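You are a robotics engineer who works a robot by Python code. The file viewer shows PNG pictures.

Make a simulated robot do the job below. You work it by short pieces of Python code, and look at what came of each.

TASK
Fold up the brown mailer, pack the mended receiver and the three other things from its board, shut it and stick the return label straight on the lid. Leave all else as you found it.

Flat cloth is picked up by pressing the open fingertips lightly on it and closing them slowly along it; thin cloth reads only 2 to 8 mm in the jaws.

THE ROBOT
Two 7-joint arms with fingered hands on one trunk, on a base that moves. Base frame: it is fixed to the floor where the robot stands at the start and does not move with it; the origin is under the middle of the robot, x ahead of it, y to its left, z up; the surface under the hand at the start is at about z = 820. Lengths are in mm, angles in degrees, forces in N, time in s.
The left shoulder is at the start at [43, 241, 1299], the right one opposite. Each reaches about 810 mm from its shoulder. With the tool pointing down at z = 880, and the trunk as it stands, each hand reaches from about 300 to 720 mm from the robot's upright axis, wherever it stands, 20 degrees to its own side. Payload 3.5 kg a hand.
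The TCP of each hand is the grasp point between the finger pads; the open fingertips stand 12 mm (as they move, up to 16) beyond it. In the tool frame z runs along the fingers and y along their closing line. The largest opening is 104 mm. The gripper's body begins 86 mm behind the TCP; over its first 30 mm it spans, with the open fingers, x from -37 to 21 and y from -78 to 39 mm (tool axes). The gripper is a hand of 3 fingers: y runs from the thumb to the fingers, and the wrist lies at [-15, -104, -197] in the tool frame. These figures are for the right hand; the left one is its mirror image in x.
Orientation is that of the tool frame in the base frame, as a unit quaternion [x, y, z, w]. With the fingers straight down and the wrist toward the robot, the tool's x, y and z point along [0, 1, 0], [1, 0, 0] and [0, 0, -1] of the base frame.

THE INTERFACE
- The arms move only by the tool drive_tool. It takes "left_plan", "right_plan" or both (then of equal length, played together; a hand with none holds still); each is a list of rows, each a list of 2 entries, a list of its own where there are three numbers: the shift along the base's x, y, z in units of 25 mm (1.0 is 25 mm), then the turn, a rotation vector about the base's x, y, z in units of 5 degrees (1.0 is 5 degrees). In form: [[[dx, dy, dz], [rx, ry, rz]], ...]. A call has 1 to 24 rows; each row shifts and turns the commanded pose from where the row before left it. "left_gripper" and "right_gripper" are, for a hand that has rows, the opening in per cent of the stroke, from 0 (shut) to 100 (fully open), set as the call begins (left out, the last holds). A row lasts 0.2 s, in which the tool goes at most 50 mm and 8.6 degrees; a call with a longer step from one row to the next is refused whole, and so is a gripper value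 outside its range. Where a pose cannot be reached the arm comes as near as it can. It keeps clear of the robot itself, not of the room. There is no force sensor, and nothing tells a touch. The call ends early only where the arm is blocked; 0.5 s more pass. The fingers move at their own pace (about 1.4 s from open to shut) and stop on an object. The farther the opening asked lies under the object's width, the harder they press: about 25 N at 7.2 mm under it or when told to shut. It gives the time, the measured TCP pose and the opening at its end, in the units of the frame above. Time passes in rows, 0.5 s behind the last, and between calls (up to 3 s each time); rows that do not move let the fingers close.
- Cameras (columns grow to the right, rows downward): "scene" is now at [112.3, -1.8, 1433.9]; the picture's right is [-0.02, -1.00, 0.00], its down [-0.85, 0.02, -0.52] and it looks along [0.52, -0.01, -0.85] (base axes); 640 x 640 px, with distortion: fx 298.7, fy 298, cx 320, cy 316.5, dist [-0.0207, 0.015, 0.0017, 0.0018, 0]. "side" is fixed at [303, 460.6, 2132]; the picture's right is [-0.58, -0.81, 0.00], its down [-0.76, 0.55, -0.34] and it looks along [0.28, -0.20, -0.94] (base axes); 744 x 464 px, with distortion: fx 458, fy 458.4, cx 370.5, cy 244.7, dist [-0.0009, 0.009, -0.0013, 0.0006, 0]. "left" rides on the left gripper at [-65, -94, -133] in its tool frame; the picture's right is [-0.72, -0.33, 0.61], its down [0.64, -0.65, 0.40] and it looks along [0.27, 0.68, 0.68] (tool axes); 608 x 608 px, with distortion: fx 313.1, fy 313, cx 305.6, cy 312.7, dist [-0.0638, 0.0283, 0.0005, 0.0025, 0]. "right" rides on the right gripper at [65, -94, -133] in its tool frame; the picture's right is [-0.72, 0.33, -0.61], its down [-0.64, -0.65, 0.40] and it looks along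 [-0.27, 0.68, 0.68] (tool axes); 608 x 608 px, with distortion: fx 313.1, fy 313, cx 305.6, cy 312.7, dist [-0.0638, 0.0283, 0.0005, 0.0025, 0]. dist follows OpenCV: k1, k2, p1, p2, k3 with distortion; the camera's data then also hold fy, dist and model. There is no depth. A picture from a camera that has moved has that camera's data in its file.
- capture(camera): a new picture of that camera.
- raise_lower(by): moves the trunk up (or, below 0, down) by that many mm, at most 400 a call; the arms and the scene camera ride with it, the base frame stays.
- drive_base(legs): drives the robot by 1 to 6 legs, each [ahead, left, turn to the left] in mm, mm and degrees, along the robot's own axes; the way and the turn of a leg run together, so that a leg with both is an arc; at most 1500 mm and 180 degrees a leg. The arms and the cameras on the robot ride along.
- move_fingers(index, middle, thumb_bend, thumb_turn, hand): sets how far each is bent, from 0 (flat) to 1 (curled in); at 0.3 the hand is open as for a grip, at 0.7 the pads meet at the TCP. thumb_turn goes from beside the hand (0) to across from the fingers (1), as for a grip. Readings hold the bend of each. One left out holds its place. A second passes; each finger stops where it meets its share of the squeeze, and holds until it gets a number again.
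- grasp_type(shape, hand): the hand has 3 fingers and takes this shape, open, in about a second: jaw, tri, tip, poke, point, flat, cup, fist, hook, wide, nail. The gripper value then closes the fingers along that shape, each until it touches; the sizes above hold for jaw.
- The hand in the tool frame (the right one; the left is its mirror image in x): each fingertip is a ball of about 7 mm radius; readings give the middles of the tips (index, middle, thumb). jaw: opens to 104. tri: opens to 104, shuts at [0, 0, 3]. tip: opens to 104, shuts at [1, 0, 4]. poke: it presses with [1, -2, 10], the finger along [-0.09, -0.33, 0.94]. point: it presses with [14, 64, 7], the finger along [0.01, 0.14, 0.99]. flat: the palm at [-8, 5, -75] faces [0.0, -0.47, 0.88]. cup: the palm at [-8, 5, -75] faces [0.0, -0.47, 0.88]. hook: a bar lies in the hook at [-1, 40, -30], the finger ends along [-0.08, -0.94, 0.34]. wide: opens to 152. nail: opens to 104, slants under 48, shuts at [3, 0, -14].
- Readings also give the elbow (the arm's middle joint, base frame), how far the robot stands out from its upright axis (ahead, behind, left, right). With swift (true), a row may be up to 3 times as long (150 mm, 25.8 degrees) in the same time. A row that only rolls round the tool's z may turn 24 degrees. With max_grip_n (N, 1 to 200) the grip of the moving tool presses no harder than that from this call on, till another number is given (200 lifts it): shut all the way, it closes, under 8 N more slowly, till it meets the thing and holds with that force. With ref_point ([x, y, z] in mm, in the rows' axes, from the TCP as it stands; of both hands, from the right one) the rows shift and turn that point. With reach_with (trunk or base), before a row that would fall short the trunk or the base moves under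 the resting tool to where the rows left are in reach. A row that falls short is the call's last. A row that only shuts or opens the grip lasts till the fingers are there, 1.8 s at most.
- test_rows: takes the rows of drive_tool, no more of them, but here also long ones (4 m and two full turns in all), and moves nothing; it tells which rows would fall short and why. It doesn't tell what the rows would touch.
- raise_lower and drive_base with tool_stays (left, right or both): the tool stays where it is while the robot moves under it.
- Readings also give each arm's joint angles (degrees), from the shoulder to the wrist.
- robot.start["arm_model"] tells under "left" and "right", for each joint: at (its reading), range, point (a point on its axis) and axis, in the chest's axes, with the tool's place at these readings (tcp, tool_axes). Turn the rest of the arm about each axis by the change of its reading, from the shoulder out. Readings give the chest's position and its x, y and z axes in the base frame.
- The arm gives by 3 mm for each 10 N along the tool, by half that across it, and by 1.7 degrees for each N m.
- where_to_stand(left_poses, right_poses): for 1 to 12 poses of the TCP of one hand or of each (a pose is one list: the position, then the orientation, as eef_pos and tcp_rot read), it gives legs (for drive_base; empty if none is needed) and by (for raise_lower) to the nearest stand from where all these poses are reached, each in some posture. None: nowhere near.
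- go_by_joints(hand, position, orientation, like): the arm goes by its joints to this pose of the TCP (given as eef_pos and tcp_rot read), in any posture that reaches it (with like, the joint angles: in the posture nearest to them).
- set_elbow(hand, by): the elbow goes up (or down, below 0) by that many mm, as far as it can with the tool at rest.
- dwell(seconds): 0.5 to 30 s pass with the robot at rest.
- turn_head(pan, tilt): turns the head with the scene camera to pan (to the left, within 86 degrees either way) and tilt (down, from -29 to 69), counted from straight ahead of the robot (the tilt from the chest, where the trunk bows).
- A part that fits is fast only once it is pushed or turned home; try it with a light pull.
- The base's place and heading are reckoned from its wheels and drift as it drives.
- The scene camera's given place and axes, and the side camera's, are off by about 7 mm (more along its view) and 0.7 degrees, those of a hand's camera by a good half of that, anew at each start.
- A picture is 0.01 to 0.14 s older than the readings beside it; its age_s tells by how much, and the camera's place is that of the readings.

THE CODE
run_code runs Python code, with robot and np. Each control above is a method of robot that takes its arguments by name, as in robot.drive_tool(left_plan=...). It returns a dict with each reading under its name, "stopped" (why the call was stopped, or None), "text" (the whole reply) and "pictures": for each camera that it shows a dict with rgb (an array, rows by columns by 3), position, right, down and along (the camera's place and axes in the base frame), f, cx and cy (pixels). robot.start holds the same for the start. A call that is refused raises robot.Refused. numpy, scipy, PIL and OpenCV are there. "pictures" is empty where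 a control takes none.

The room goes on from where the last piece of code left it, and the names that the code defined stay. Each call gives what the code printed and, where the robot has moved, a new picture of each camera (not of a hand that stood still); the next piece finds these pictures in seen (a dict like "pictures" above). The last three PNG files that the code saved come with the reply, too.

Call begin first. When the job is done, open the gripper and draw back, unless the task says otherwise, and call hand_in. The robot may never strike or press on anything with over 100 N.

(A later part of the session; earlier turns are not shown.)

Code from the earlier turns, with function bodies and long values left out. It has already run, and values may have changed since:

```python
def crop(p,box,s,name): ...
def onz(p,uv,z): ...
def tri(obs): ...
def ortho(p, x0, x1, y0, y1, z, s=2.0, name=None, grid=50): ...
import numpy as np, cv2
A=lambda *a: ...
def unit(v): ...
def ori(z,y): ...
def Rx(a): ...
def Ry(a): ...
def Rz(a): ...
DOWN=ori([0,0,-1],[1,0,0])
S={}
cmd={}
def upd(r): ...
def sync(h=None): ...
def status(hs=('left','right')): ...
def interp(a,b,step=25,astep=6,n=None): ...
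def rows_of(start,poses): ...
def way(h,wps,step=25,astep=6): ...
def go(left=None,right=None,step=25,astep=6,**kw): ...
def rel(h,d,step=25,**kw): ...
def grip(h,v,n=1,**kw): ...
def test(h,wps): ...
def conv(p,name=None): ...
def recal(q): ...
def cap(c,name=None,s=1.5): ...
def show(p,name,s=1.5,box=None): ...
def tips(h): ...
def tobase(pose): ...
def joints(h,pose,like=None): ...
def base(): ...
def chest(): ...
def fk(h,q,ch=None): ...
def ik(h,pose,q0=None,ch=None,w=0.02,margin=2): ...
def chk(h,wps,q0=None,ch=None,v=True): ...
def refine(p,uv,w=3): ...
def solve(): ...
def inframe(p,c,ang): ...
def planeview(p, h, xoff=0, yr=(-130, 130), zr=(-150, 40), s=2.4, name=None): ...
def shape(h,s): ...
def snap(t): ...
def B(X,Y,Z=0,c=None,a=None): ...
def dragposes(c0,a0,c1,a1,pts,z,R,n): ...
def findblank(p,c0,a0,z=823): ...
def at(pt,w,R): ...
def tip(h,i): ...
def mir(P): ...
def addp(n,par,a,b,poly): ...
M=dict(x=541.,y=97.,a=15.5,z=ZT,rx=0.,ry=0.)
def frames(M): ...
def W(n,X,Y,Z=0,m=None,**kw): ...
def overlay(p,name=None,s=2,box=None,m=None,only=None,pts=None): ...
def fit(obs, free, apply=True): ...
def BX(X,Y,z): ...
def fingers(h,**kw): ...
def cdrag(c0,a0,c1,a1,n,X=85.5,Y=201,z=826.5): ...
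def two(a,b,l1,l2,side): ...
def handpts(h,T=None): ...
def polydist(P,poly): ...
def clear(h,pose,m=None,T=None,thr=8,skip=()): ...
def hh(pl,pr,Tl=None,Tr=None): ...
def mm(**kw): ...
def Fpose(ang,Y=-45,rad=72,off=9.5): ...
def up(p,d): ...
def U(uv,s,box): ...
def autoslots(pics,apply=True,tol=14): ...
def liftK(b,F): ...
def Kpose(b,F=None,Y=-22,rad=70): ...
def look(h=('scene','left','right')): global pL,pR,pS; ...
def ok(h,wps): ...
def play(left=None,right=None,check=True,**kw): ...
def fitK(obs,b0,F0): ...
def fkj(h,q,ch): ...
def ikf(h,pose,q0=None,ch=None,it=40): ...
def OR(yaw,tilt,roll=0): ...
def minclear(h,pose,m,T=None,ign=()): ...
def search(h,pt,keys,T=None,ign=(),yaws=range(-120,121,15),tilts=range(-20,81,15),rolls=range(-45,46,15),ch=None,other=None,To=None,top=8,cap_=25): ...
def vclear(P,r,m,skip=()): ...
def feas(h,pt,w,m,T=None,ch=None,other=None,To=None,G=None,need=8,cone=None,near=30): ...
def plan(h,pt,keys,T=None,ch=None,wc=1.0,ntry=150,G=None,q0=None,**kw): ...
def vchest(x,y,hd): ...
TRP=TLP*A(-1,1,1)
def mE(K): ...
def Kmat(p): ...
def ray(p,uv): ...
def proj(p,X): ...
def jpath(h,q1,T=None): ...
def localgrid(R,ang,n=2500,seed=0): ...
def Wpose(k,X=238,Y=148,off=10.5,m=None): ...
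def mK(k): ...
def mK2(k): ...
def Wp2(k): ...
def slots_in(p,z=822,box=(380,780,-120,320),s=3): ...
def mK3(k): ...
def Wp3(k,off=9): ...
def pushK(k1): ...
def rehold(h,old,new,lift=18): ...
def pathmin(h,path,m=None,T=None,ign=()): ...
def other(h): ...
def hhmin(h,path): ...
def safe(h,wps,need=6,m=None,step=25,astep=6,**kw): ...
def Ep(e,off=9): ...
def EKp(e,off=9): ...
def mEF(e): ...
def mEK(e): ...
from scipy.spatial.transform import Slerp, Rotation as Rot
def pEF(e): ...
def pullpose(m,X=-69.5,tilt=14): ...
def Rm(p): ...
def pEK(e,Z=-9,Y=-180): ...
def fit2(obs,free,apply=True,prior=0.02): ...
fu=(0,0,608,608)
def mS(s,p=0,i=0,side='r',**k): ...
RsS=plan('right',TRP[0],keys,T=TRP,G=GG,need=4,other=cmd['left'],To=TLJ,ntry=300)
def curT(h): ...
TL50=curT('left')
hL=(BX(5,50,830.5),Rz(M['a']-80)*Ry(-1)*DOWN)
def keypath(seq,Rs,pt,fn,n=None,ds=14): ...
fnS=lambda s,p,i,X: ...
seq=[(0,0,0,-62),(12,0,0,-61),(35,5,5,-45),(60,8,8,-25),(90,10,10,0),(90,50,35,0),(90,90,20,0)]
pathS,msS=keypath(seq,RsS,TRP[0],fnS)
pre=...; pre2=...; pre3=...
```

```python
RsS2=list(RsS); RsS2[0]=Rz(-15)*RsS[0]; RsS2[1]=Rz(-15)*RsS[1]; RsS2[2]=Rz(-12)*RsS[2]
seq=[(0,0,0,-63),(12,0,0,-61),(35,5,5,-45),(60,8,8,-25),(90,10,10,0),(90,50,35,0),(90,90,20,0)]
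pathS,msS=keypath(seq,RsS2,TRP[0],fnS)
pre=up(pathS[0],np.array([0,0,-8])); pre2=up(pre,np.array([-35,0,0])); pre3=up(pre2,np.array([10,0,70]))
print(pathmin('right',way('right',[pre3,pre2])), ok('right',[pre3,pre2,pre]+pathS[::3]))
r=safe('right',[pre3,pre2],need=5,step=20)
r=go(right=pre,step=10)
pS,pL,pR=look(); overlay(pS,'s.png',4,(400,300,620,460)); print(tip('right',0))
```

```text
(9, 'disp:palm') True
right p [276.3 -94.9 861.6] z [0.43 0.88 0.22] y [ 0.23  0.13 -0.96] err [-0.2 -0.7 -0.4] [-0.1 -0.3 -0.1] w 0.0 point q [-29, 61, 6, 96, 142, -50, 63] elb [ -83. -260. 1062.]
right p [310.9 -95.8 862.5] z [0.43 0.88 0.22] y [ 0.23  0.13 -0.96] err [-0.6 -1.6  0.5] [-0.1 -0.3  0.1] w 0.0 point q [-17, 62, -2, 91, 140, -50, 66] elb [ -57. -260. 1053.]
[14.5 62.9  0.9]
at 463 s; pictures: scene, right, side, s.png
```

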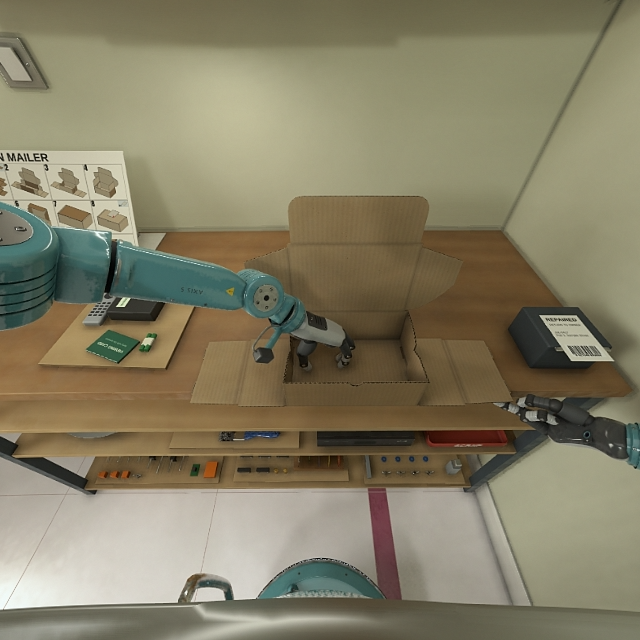

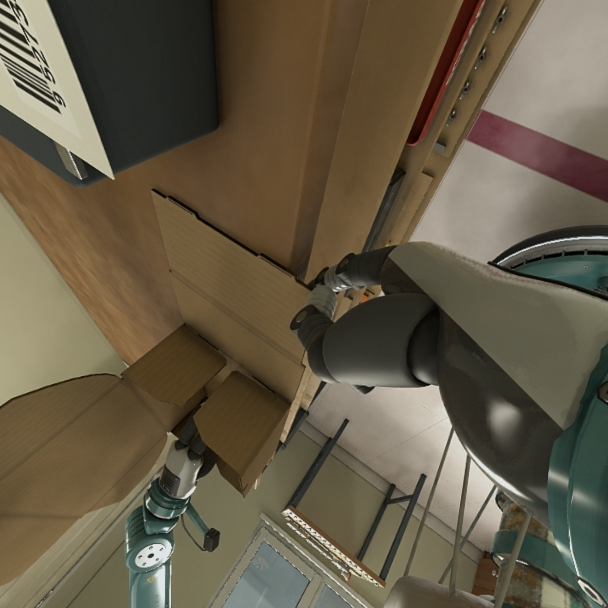

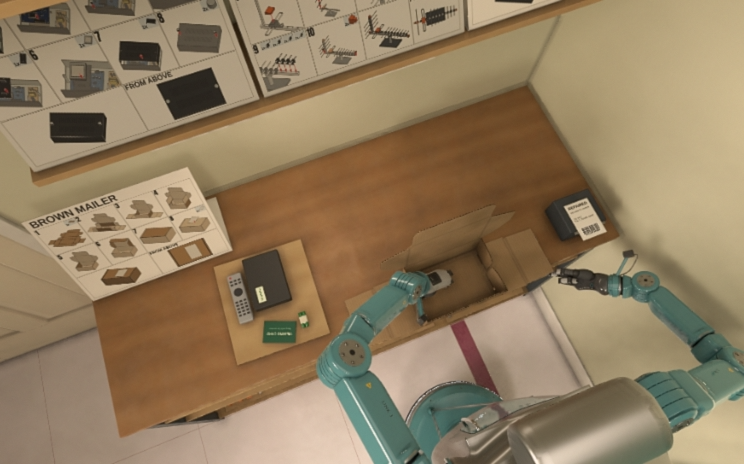

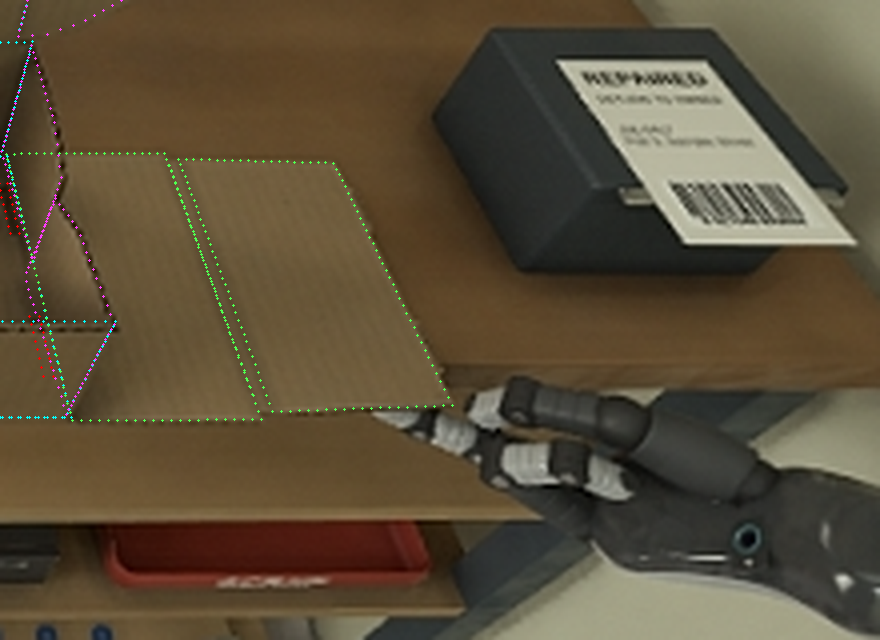

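```python
k45=next(i for i,m in enumerate(msS) if m['Sr']>=45)
r=play(right=pathS[:k45+1])
pS,pL,pR=look(); overlay(pS,'s.png',4,(330,240,580,440),m=msS[k45]); overlay(pR,'r.png',1.5,m=msS[k45]); status()
```

```text
right p [ 345.2  -34.9 1004.1] z [ 0.08  1.   -0.02] y [ 0.11 -0.03 -0.99] err [ 0.3 -1.4  0.1] [-0.4 -0.1  0.1] w 96.1 point q [22, 74, -18, 102, 123, -70, 99] elb [  31. -283. 1113.]
left p [404.6 240.5 835.2] z [ 0.   -0.01 -1.  ] y [ 0.18 -0.98  0.01] err [ 0.5 -0.3  4.7] [0.5 0.1 0.2] w 51.5 jaw q [98, 16, -123, 82, -61, 23, 145] elb [ 273.  548. 1180.]
right p [ 345.2  -34.9 1004.1] z [ 0.08  1.   -0.02] y [ 0.11 -0.03 -0.99] err [ 0.3 -1.4  0.1] [-0.4 -0.1  0.1] w 96.1 point q [22, 74, -18, 102, 123, -70, 99] elb [  31. -283. 1113.]
at 466 s; pictures: scene, right, side, s.png, r.png
```

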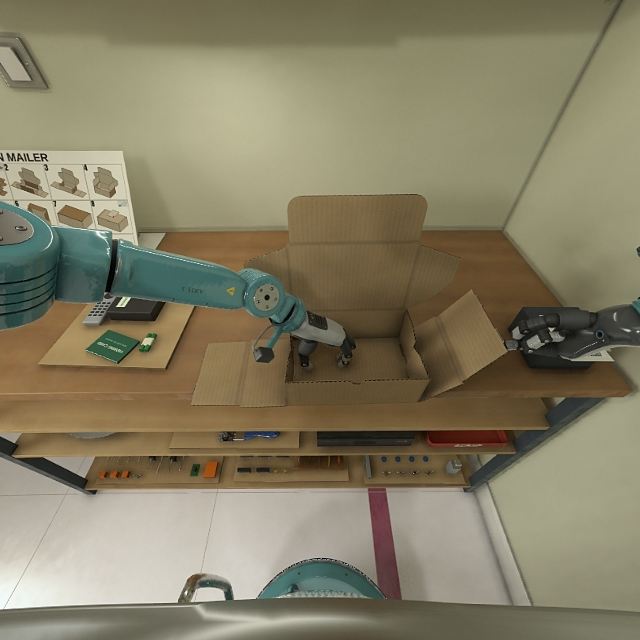

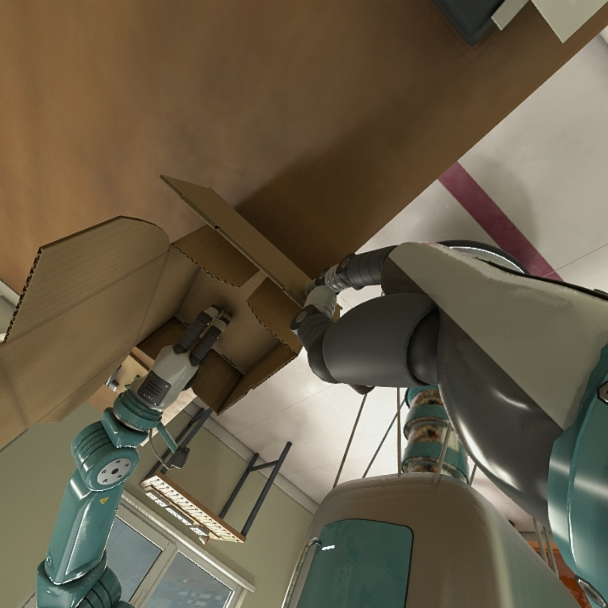

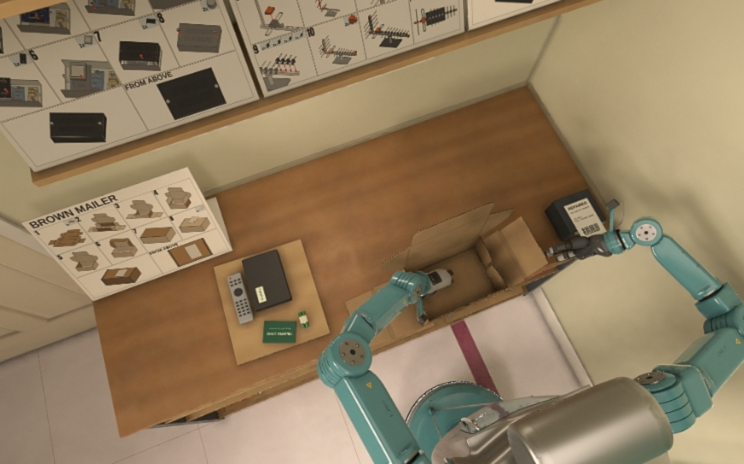

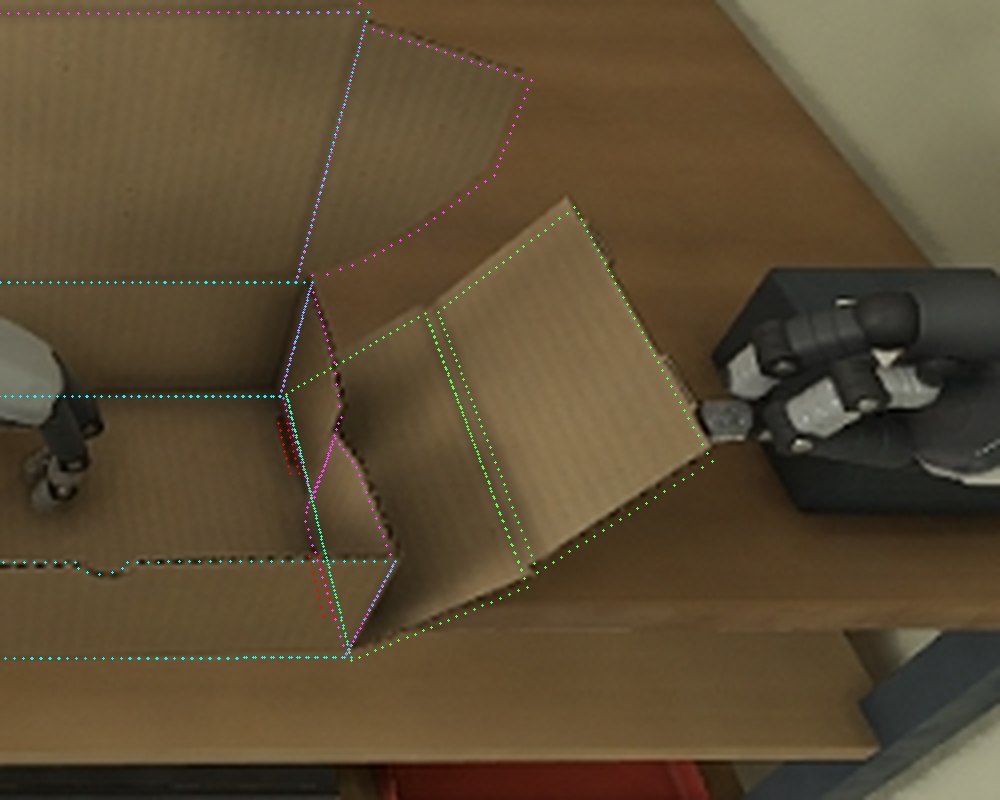

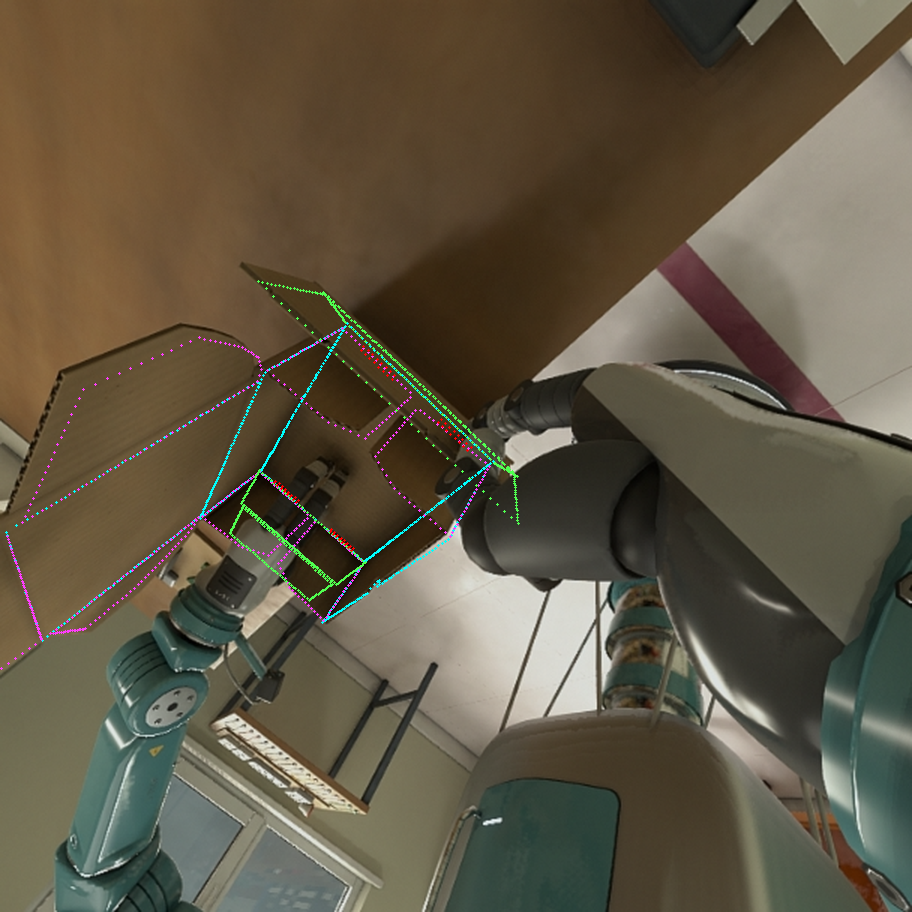

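```python
M.update(Sr=48,Pr=6,Ir=6)
b=(330,240,580,440)
obs=[(pS,'Ir',73,-302.5,U((568,198),4,b)),(pS,'Ir',-73,-302.5,U((709,447),4,b)),(pS,'Sr',-80,-211,U((527,577),4,b)),(pS,'F',-165,-120,U((398,560),4,b)),
(pR,'Ir',73,-302.5,U((242,264),1.5,fu)),(pR,'Wr',286,-190,U((63,372),1.5,fu)),(pR,'Wr',234,-190,U((183,325),1.5,fu)),(pR,'F',-165,120,U((327,622),1.5,fu)),(pS,'Wr',286,-190,U((526,72),4,b))]
autoslots([pL,pS,pR],apply=False)
fit2(obs,['x','y','a','Sr','Ir','L'])
overlay(pS,'s.png',3,(180,180,560,450))
```

```text
few slots [(array([447.01133134,  74.01339921]), (41.5, -116.6), 0.6)]
{'x': np.float64(401.3), 'y': np.float64(189.0), 'a': np.float64(2.0), 'Sr': np.float64(47.4), 'Ir': np.float64(6.5), 'L': np.float64(-0.6)} res [ 0.2 -0.5  1.2 -0.7  1.1 -1.2  0.8 -2.1  0.7  0.7 -0.6  0.7  0.6  0.2 -0.7 -0.4 -1.  -0.9]
at 466 s; pictures: s.png
```

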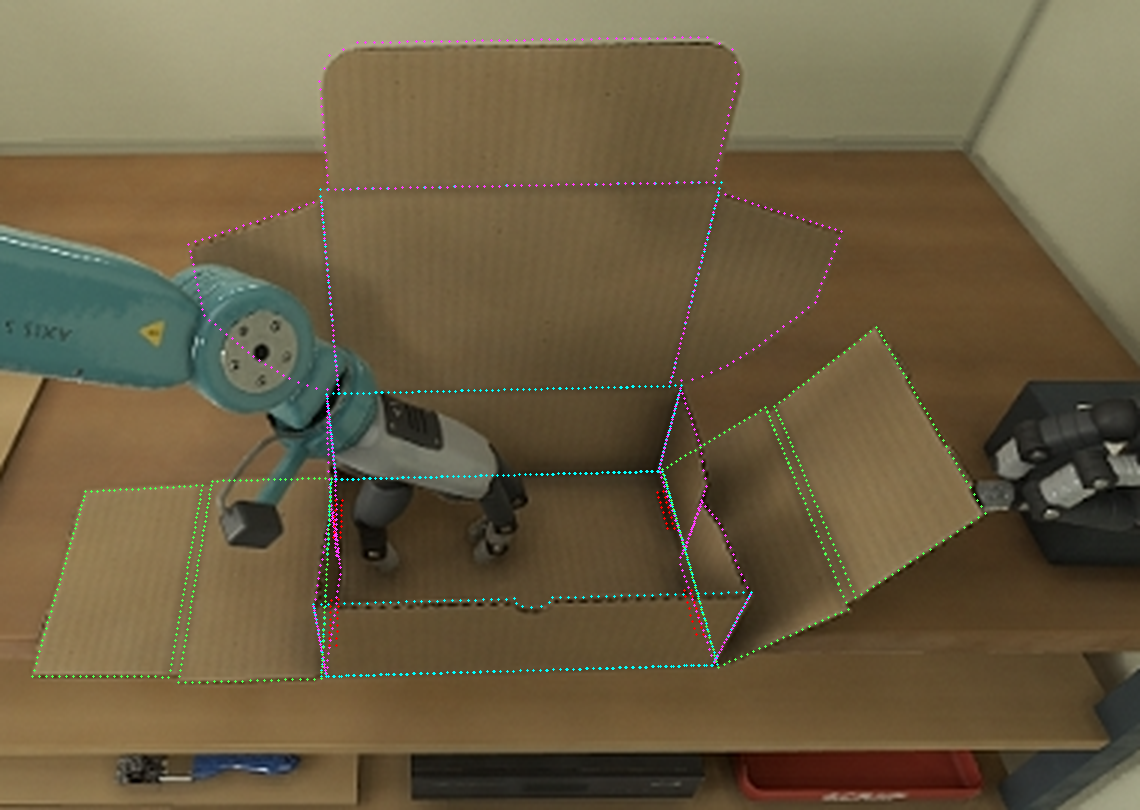

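```python
seq2=[(48,6,6,-39),(60,8,8,-38),(90,10,10,-35)]
path2,ms2=keypath(seq2,[cmd['right'][1],RsS2[3],RsS2[4]],TRP[0],fnS,ds=12)
print([ {k:v for k,v in clear('right',p,m,TRP,thr=12).items() if k!='Ir:index'} for p,m in zip(path2[::3],ms2[::3])])
r=play(right=path2)
M.update(Sr=90,Pr=10,Ir=10)
pS,pL,pR=look(); overlay(pS,'s.png',4,(300,220,550,420)); overlay(pR,'r.png',1.5);overlay(pL,'l.png',1.5); status()
```

```text
[{}, {}, {}, {}, {}]
right p [ 348.1   95.5 1036.8] z [-0.1   0.93 -0.36] y [ 0.13 -0.34 -0.93] err [-0.2 -3.6  0. ] [-0.   0.1  0.2] w 96.1 point q [59, 52, -38, 114, 96, -91, 134] elb [ 148. -221. 1087.]
left p [405.  239.2 835.7] z [ 0.   -0.01 -1.  ] y [ 0.18 -0.98  0.01] err [ 1.  -1.6  5.2] [0.3 0.  0.2] w 52.6 jaw q [97, 16, -123, 82, -60, 23, 145] elb [ 275.  548. 1176.]
right p [ 348.1   95.5 1036.8] z [-0.1   0.93 -0.36] y [ 0.13 -0.34 -0.93] err [-0.2 -3.6  0. ] [-0.   0.1  0.2] w 96.1 point q [59, 52, -38, 114, 96, -91, 134] elb [ 148. -221. 1087.]
at 469 s; pictures: scene, right, side, s.png, r.png, l.png
```

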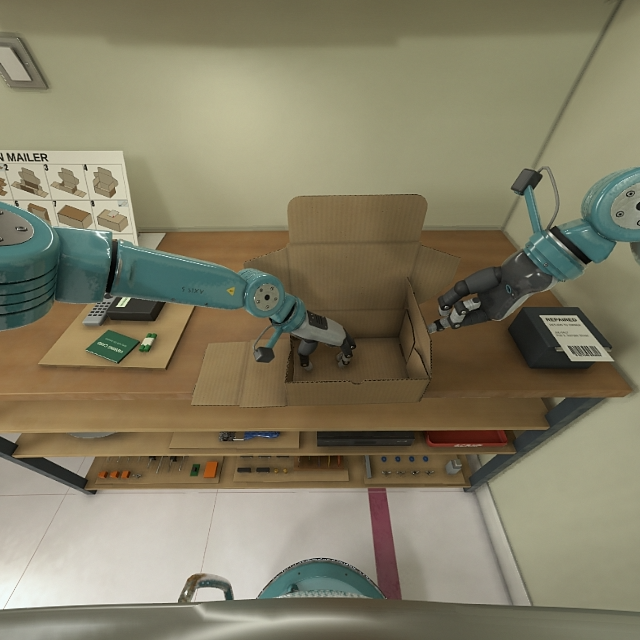

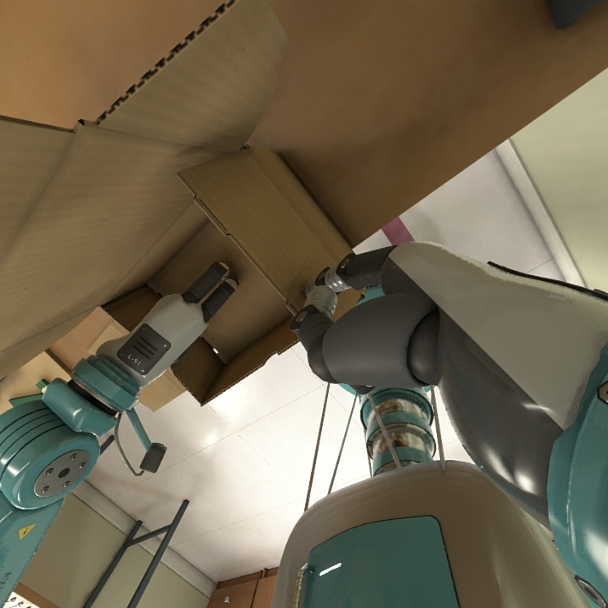

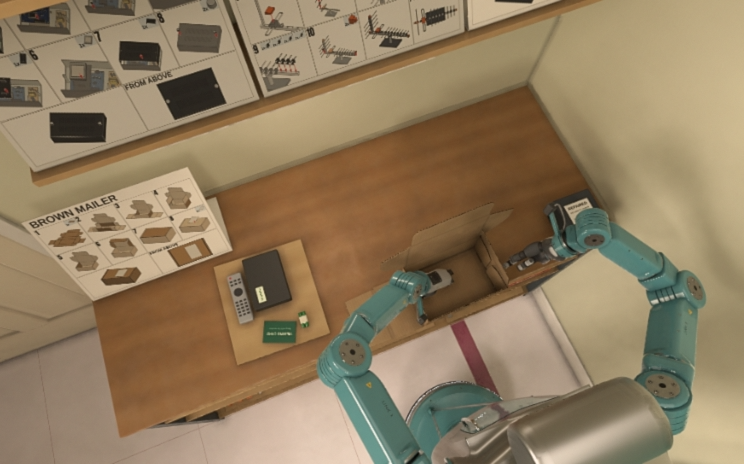

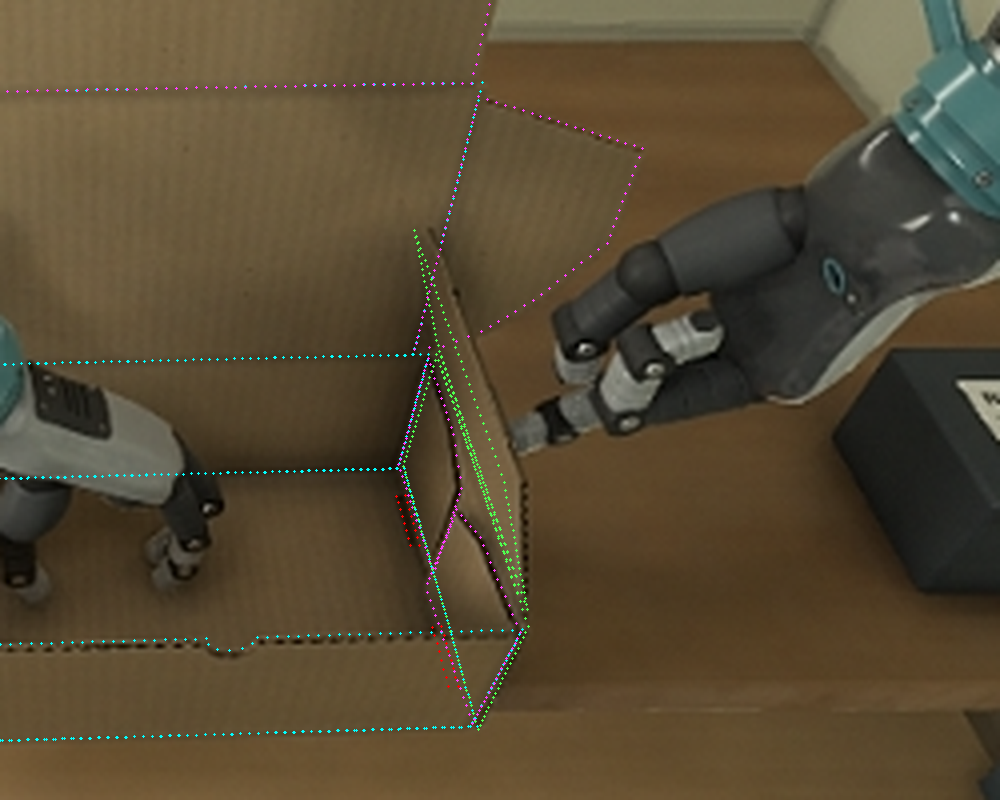

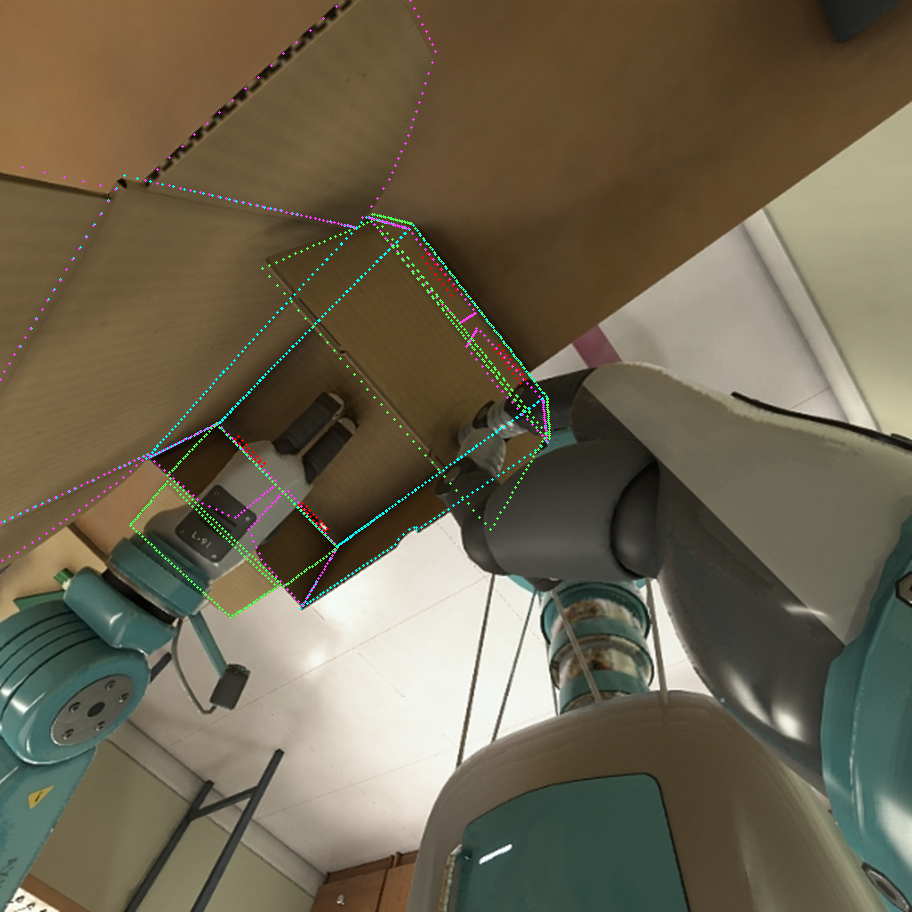

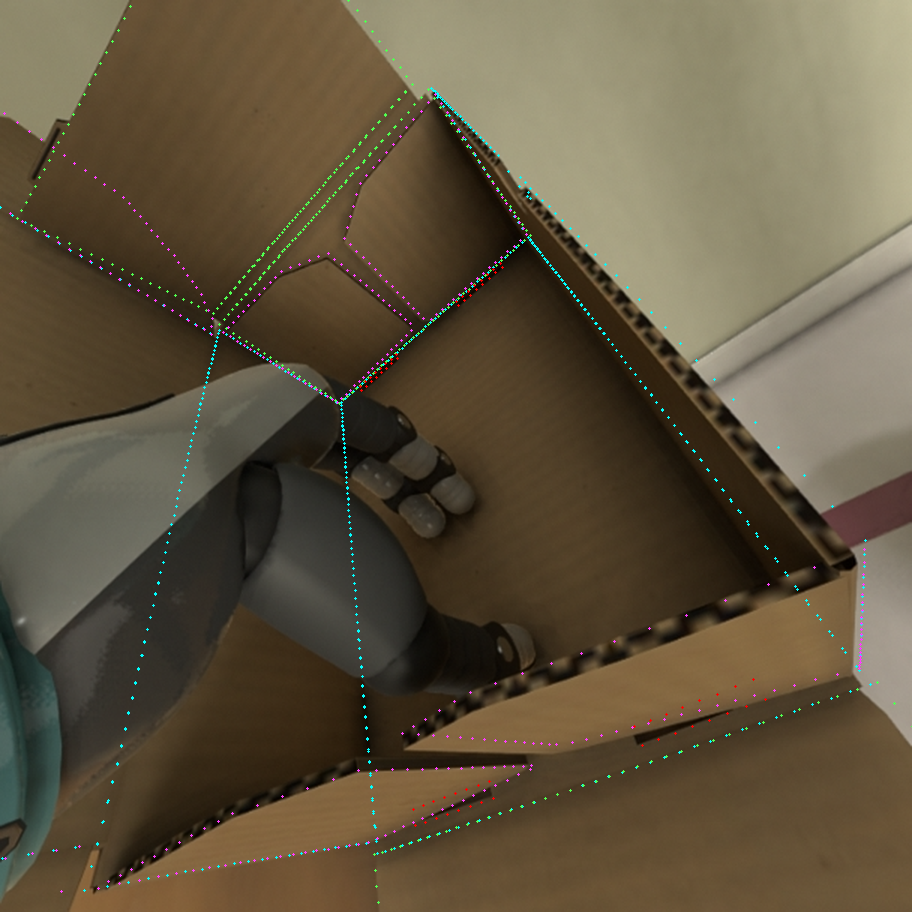

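```python
seq3=[(90,10,8,-35),(90,35,25,-35),(90,65,30,-35),(90,90,30,-35)]
keys=[fnS(*s) for s in seq3]
Rs3=plan('right',TRP[0],keys,T=TRP,G=localgrid(cmd['right'][1],50,2500),need=6,other=cmd['left'],To=TL50)
path3,ms3=keypath([seq3[0]]+seq3,[cmd['right'][1]]+list(Rs3),TRP[0],fnS,ds=10)
print([ ({k:v for k,v in clear('right',p,m,TRP,thr=12).items() if k!='Ir:index'},hh(cmd['left'],p,TL50,TRP)[0]) for p,m in zip(path3[::3],ms3[::3])])
_=chk('right',path3[::3]); print(ok('right',path3[::2]))
```

```text
2220 150 | 2084 150 | 1308 150 | 449 150 | 
z [-0.47  0.7  -0.54] y [ 0.63 -0.16 -0.76] cl 31 [59, 52, -38, 113, 93, -95, 90]
z [-0.5   0.75 -0.44] y [ 0.57 -0.09 -0.82] cl 35 [56, 47, -40, 110, 93, -90, 92]
z [-0.51  0.63 -0.59] y [ 0.61 -0.22 -0.76] cl 25 [60, 41, -49, 111, 81, -94, 96]
z [-0.45  0.54 -0.71] y [ 0.67 -0.32 -0.67] cl 17 [59, 40, -55, 115, 70, -94, 100]
[({}, 135), ({}, 135), ({}, 135), ({}, 127), ({}, 103), ({}, 80), ({}, 66), ({}, 59)]
right [ 348.   97. 1037.] ep 0 er 0 [58, 52, -38, 114, 96, -91, 134] elb [ 148. -222. 1087.] wr [ 338.  -53. 1203.]
right [ 337.   92. 1033.] ep 0 er 0 [59, 52, -38, 114, 95, -92, 118] elb [ 148. -222. 1087.] wr [ 339.  -53. 1203.]
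right [ 327.   84. 1027.] ep 0 er 0 [59, 52, -38, 113, 94, -94, 101] elb [ 149. -222. 1088.] wr [ 340.  -53. 1203.]
right [ 323.   86. 1021.] ep 0 er 0 [59, 51, -39, 113, 93, -94, 91] elb [ 152. -218. 1086.] wr [ 343.  -48. 1200.]
right [ 324.  106. 1012.] ep 0 er 0 [58, 48, -40, 112, 93, -92, 92] elb [ 157. -208. 1075.] wr [ 350.  -36. 1182.]
right [324. 124. 993.] ep 0 er 0 [57, 46, -42, 111, 90, -91, 93] elb [ 163. -196. 1065.] wr [ 353.  -17. 1165.]
right [323. 138. 968.] ep 0 er 0 [59, 42, -47, 111, 83, -94, 96] elb [ 177. -180. 1060.] wr [ 351.   18. 1155.]
right [320. 142. 941.] ep 0 er 0 [58, 40, -51, 113, 75, -95, 98] elb [ 181. -171. 1054.] wr [ 339.   43. 1140.]
True
at 469 s; pictures: scene, side
```

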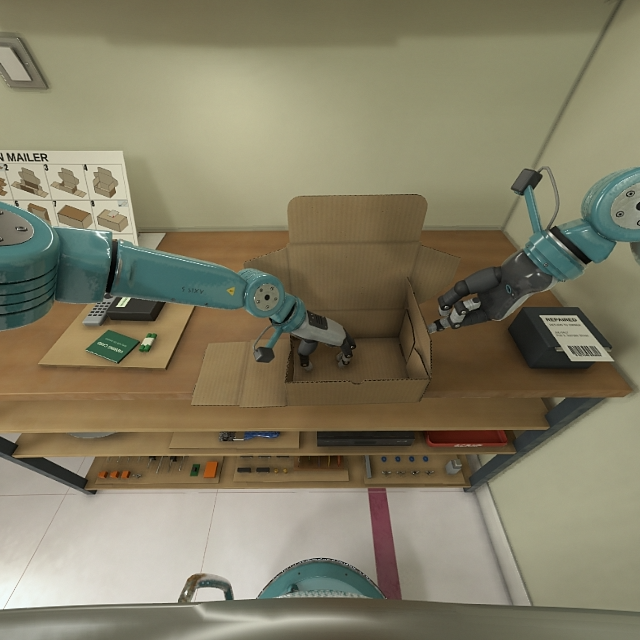

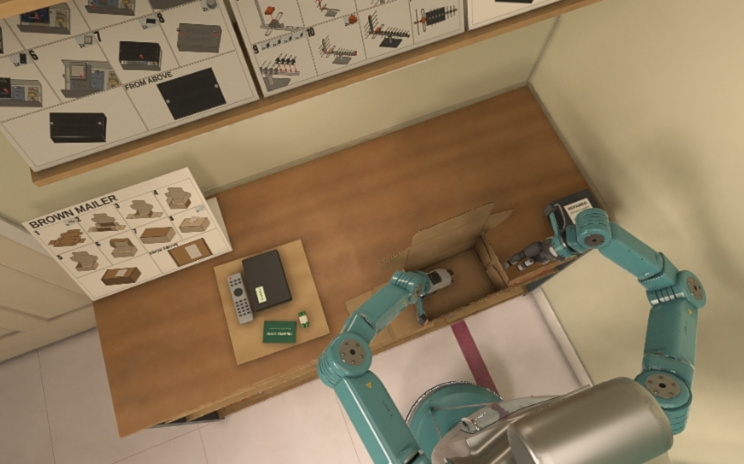

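```python
k=next(i for i,m in enumerate(ms3) if m['Pr']>=64)
r=play(right=path3[:k+1])
pS,pL,pR=look(); overlay(pS,'s0.png',4,(300,220,550,420),m=ms3[k]); overlay(pL,'l0.png',1.5,m=ms3[k]); status()
```

```text
right p [322.6 137.3 960.5] z [-0.51  0.63 -0.59] y [ 0.61 -0.22 -0.76] err [ 0.4 -2.7  1.6] [ 0.2  0.  -0. ] w 0.1 point q [59, 41, -48, 111, 81, -94, 96] elb [ 179. -175. 1061.]
left p [404.3 240.2 834.2] z [ 0.   -0.01 -1.  ] y [ 0.18 -0.98  0.01] err [ 0.3 -0.6  3.7] [0.2 0.  0.1] w 52.6 jaw q [97, 16, -122, 82, -60, 23, 145] elb [ 272.  551. 1176.]
right p [322.6 137.3 960.5] z [-0.51  0.63 -0.59] y [ 0.61 -0.22 -0.76] err [ 0.4 -2.7  1.6] [ 0.2  0.  -0. ] w 0.1 point q [59, 41, -48, 111, 81, -94, 96] elb [ 179. -175. 1061.]
at 474 s; pictures: scene, right, side, s0.png, l0.png
```

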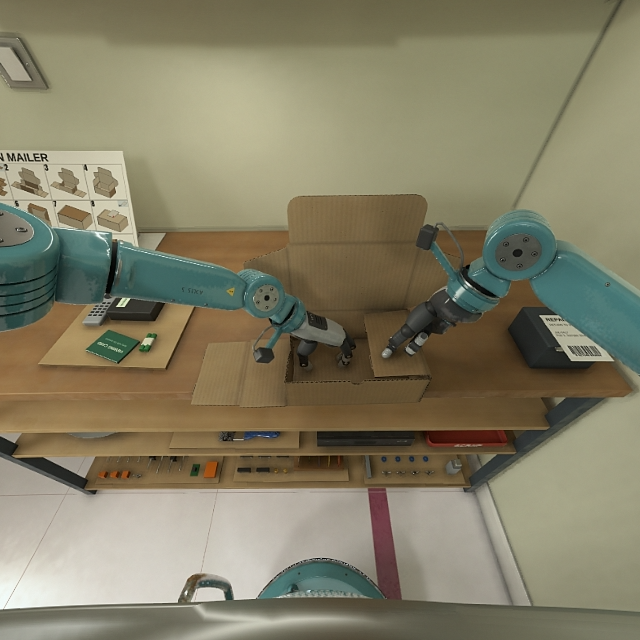

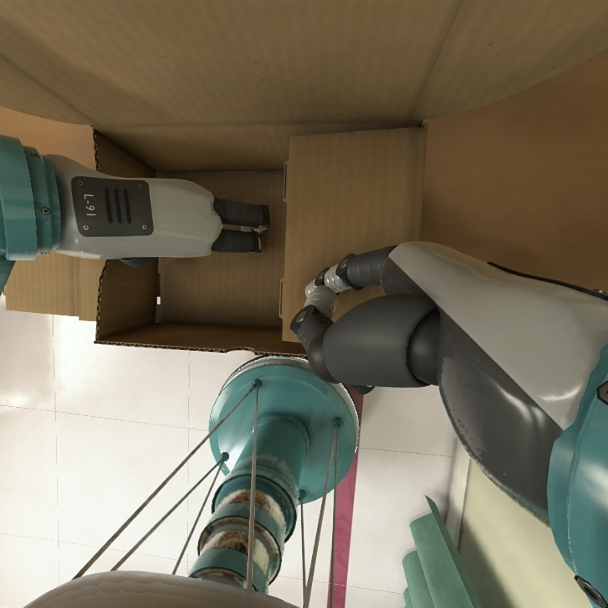

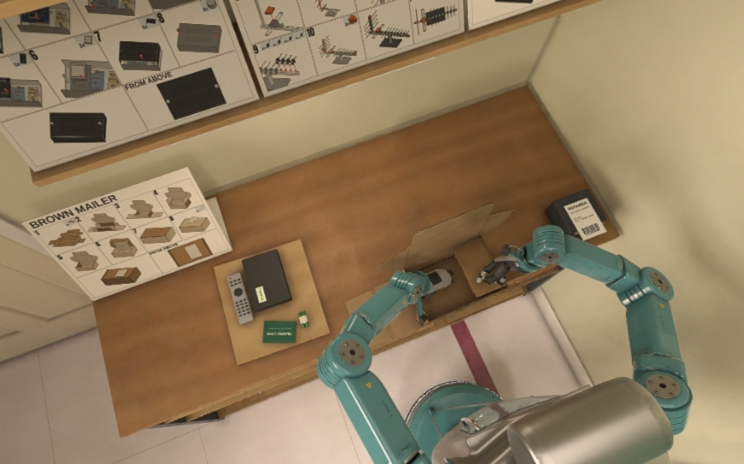

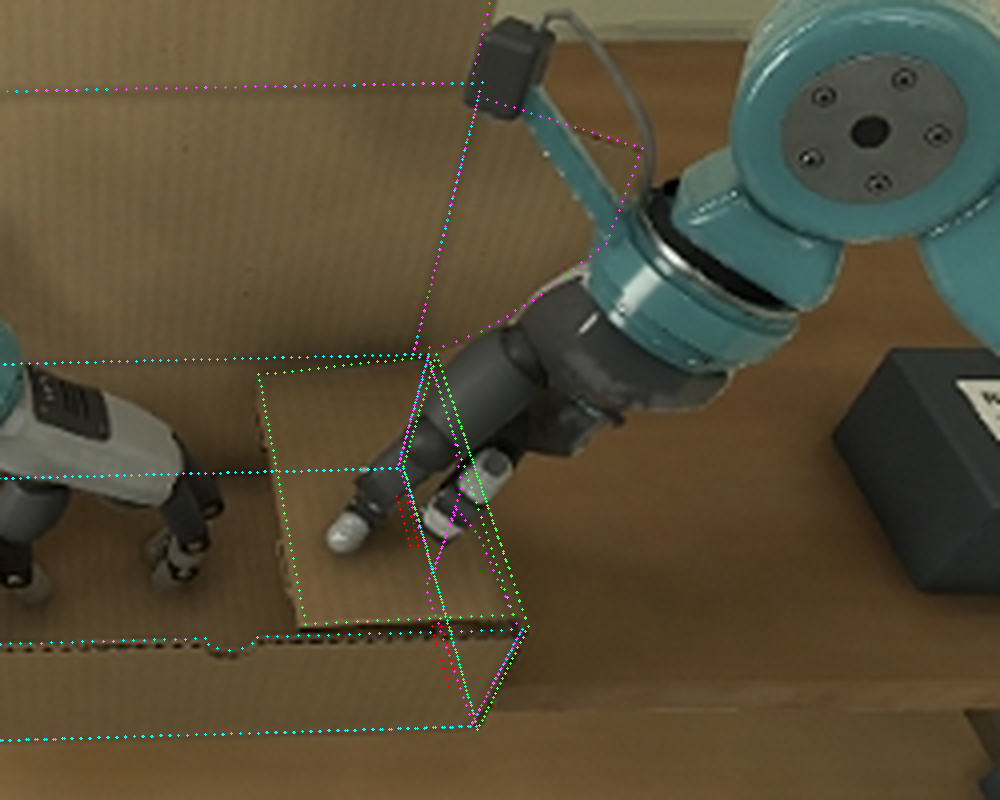

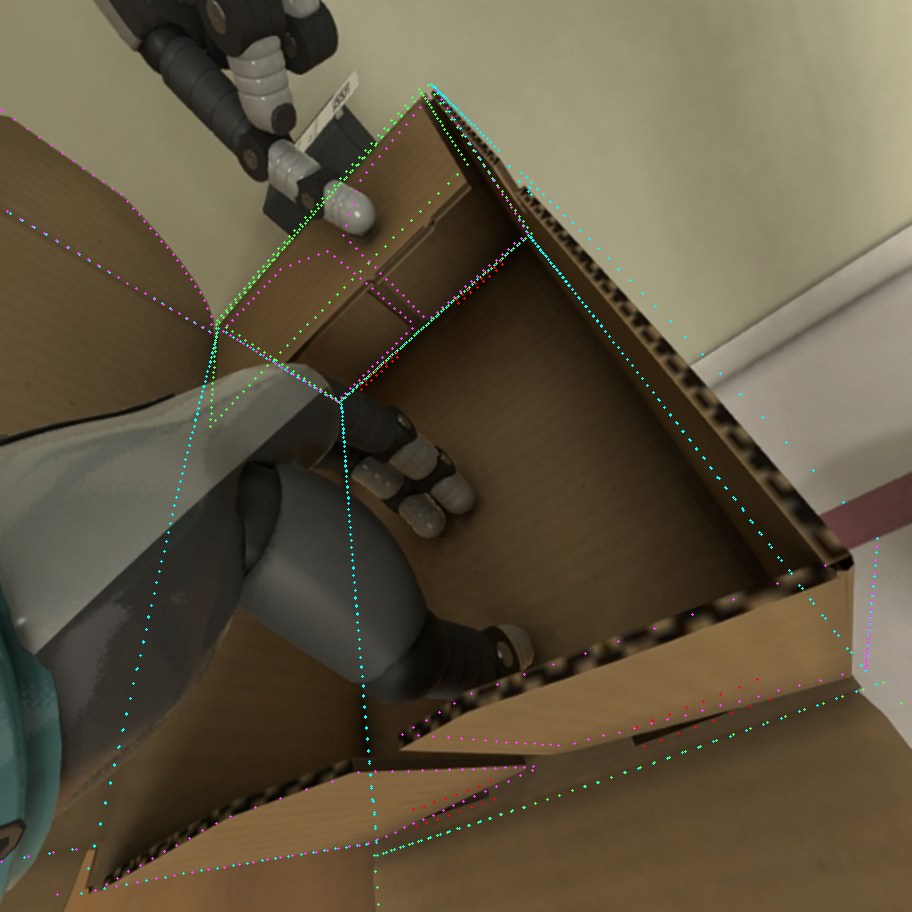

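```python
r=play(right=path3[k+1:]+[path3[-1]]*2)
pS,pL,pR=look(); overlay(pL,'l0.png',1.5,m=ms3[-1])
back=[p for p,m in zip(path3,ms3) if m['Pr']>=20][::-1]
r=play(right=back[1:])
r=go(right=up(cmd['right'],np.array([0,-70,25])),step=15)
pS,pL,pR=look(); overlay(pS,'s.png',4,(300,220,550,420),m=mS(62,60,5)); overlay(pL,'l.png',1.5,m=mS(62,60,5))
```

```text
right p [318.4 141.  922.6] z [-0.45  0.55 -0.71] y [ 0.67 -0.31 -0.67] err [-0.2 -0.4 -0.3] [ 0.3 -0.2  0.1] w 0.1 point q [58, 40, -54, 115, 70, -95, 99] elb [ 182. -172. 1049.]
right p [ 322.8   97.5 1016.3] z [-0.49  0.72 -0.49] y [ 0.61 -0.13 -0.79] err [-0.7 -2.5  0.6] [-0.1 -0.4  0.2] w 95.7 point q [58, 49, -38, 112, 93, -93, 92] elb [ 155. -209. 1077.]
right p [ 321.5   27.9 1039.2] z [-0.48  0.72 -0.49] y [ 0.6  -0.13 -0.79] err [-2.  -2.1 -1.5] [ 0.  -0.2 -0.1] w 95.7 point q [57, 58, -33, 108, 100, -97, 83] elb [ 125. -241. 1101.]
at 480 s; pictures: scene, right, side, l0.png, s.png, l.png
```

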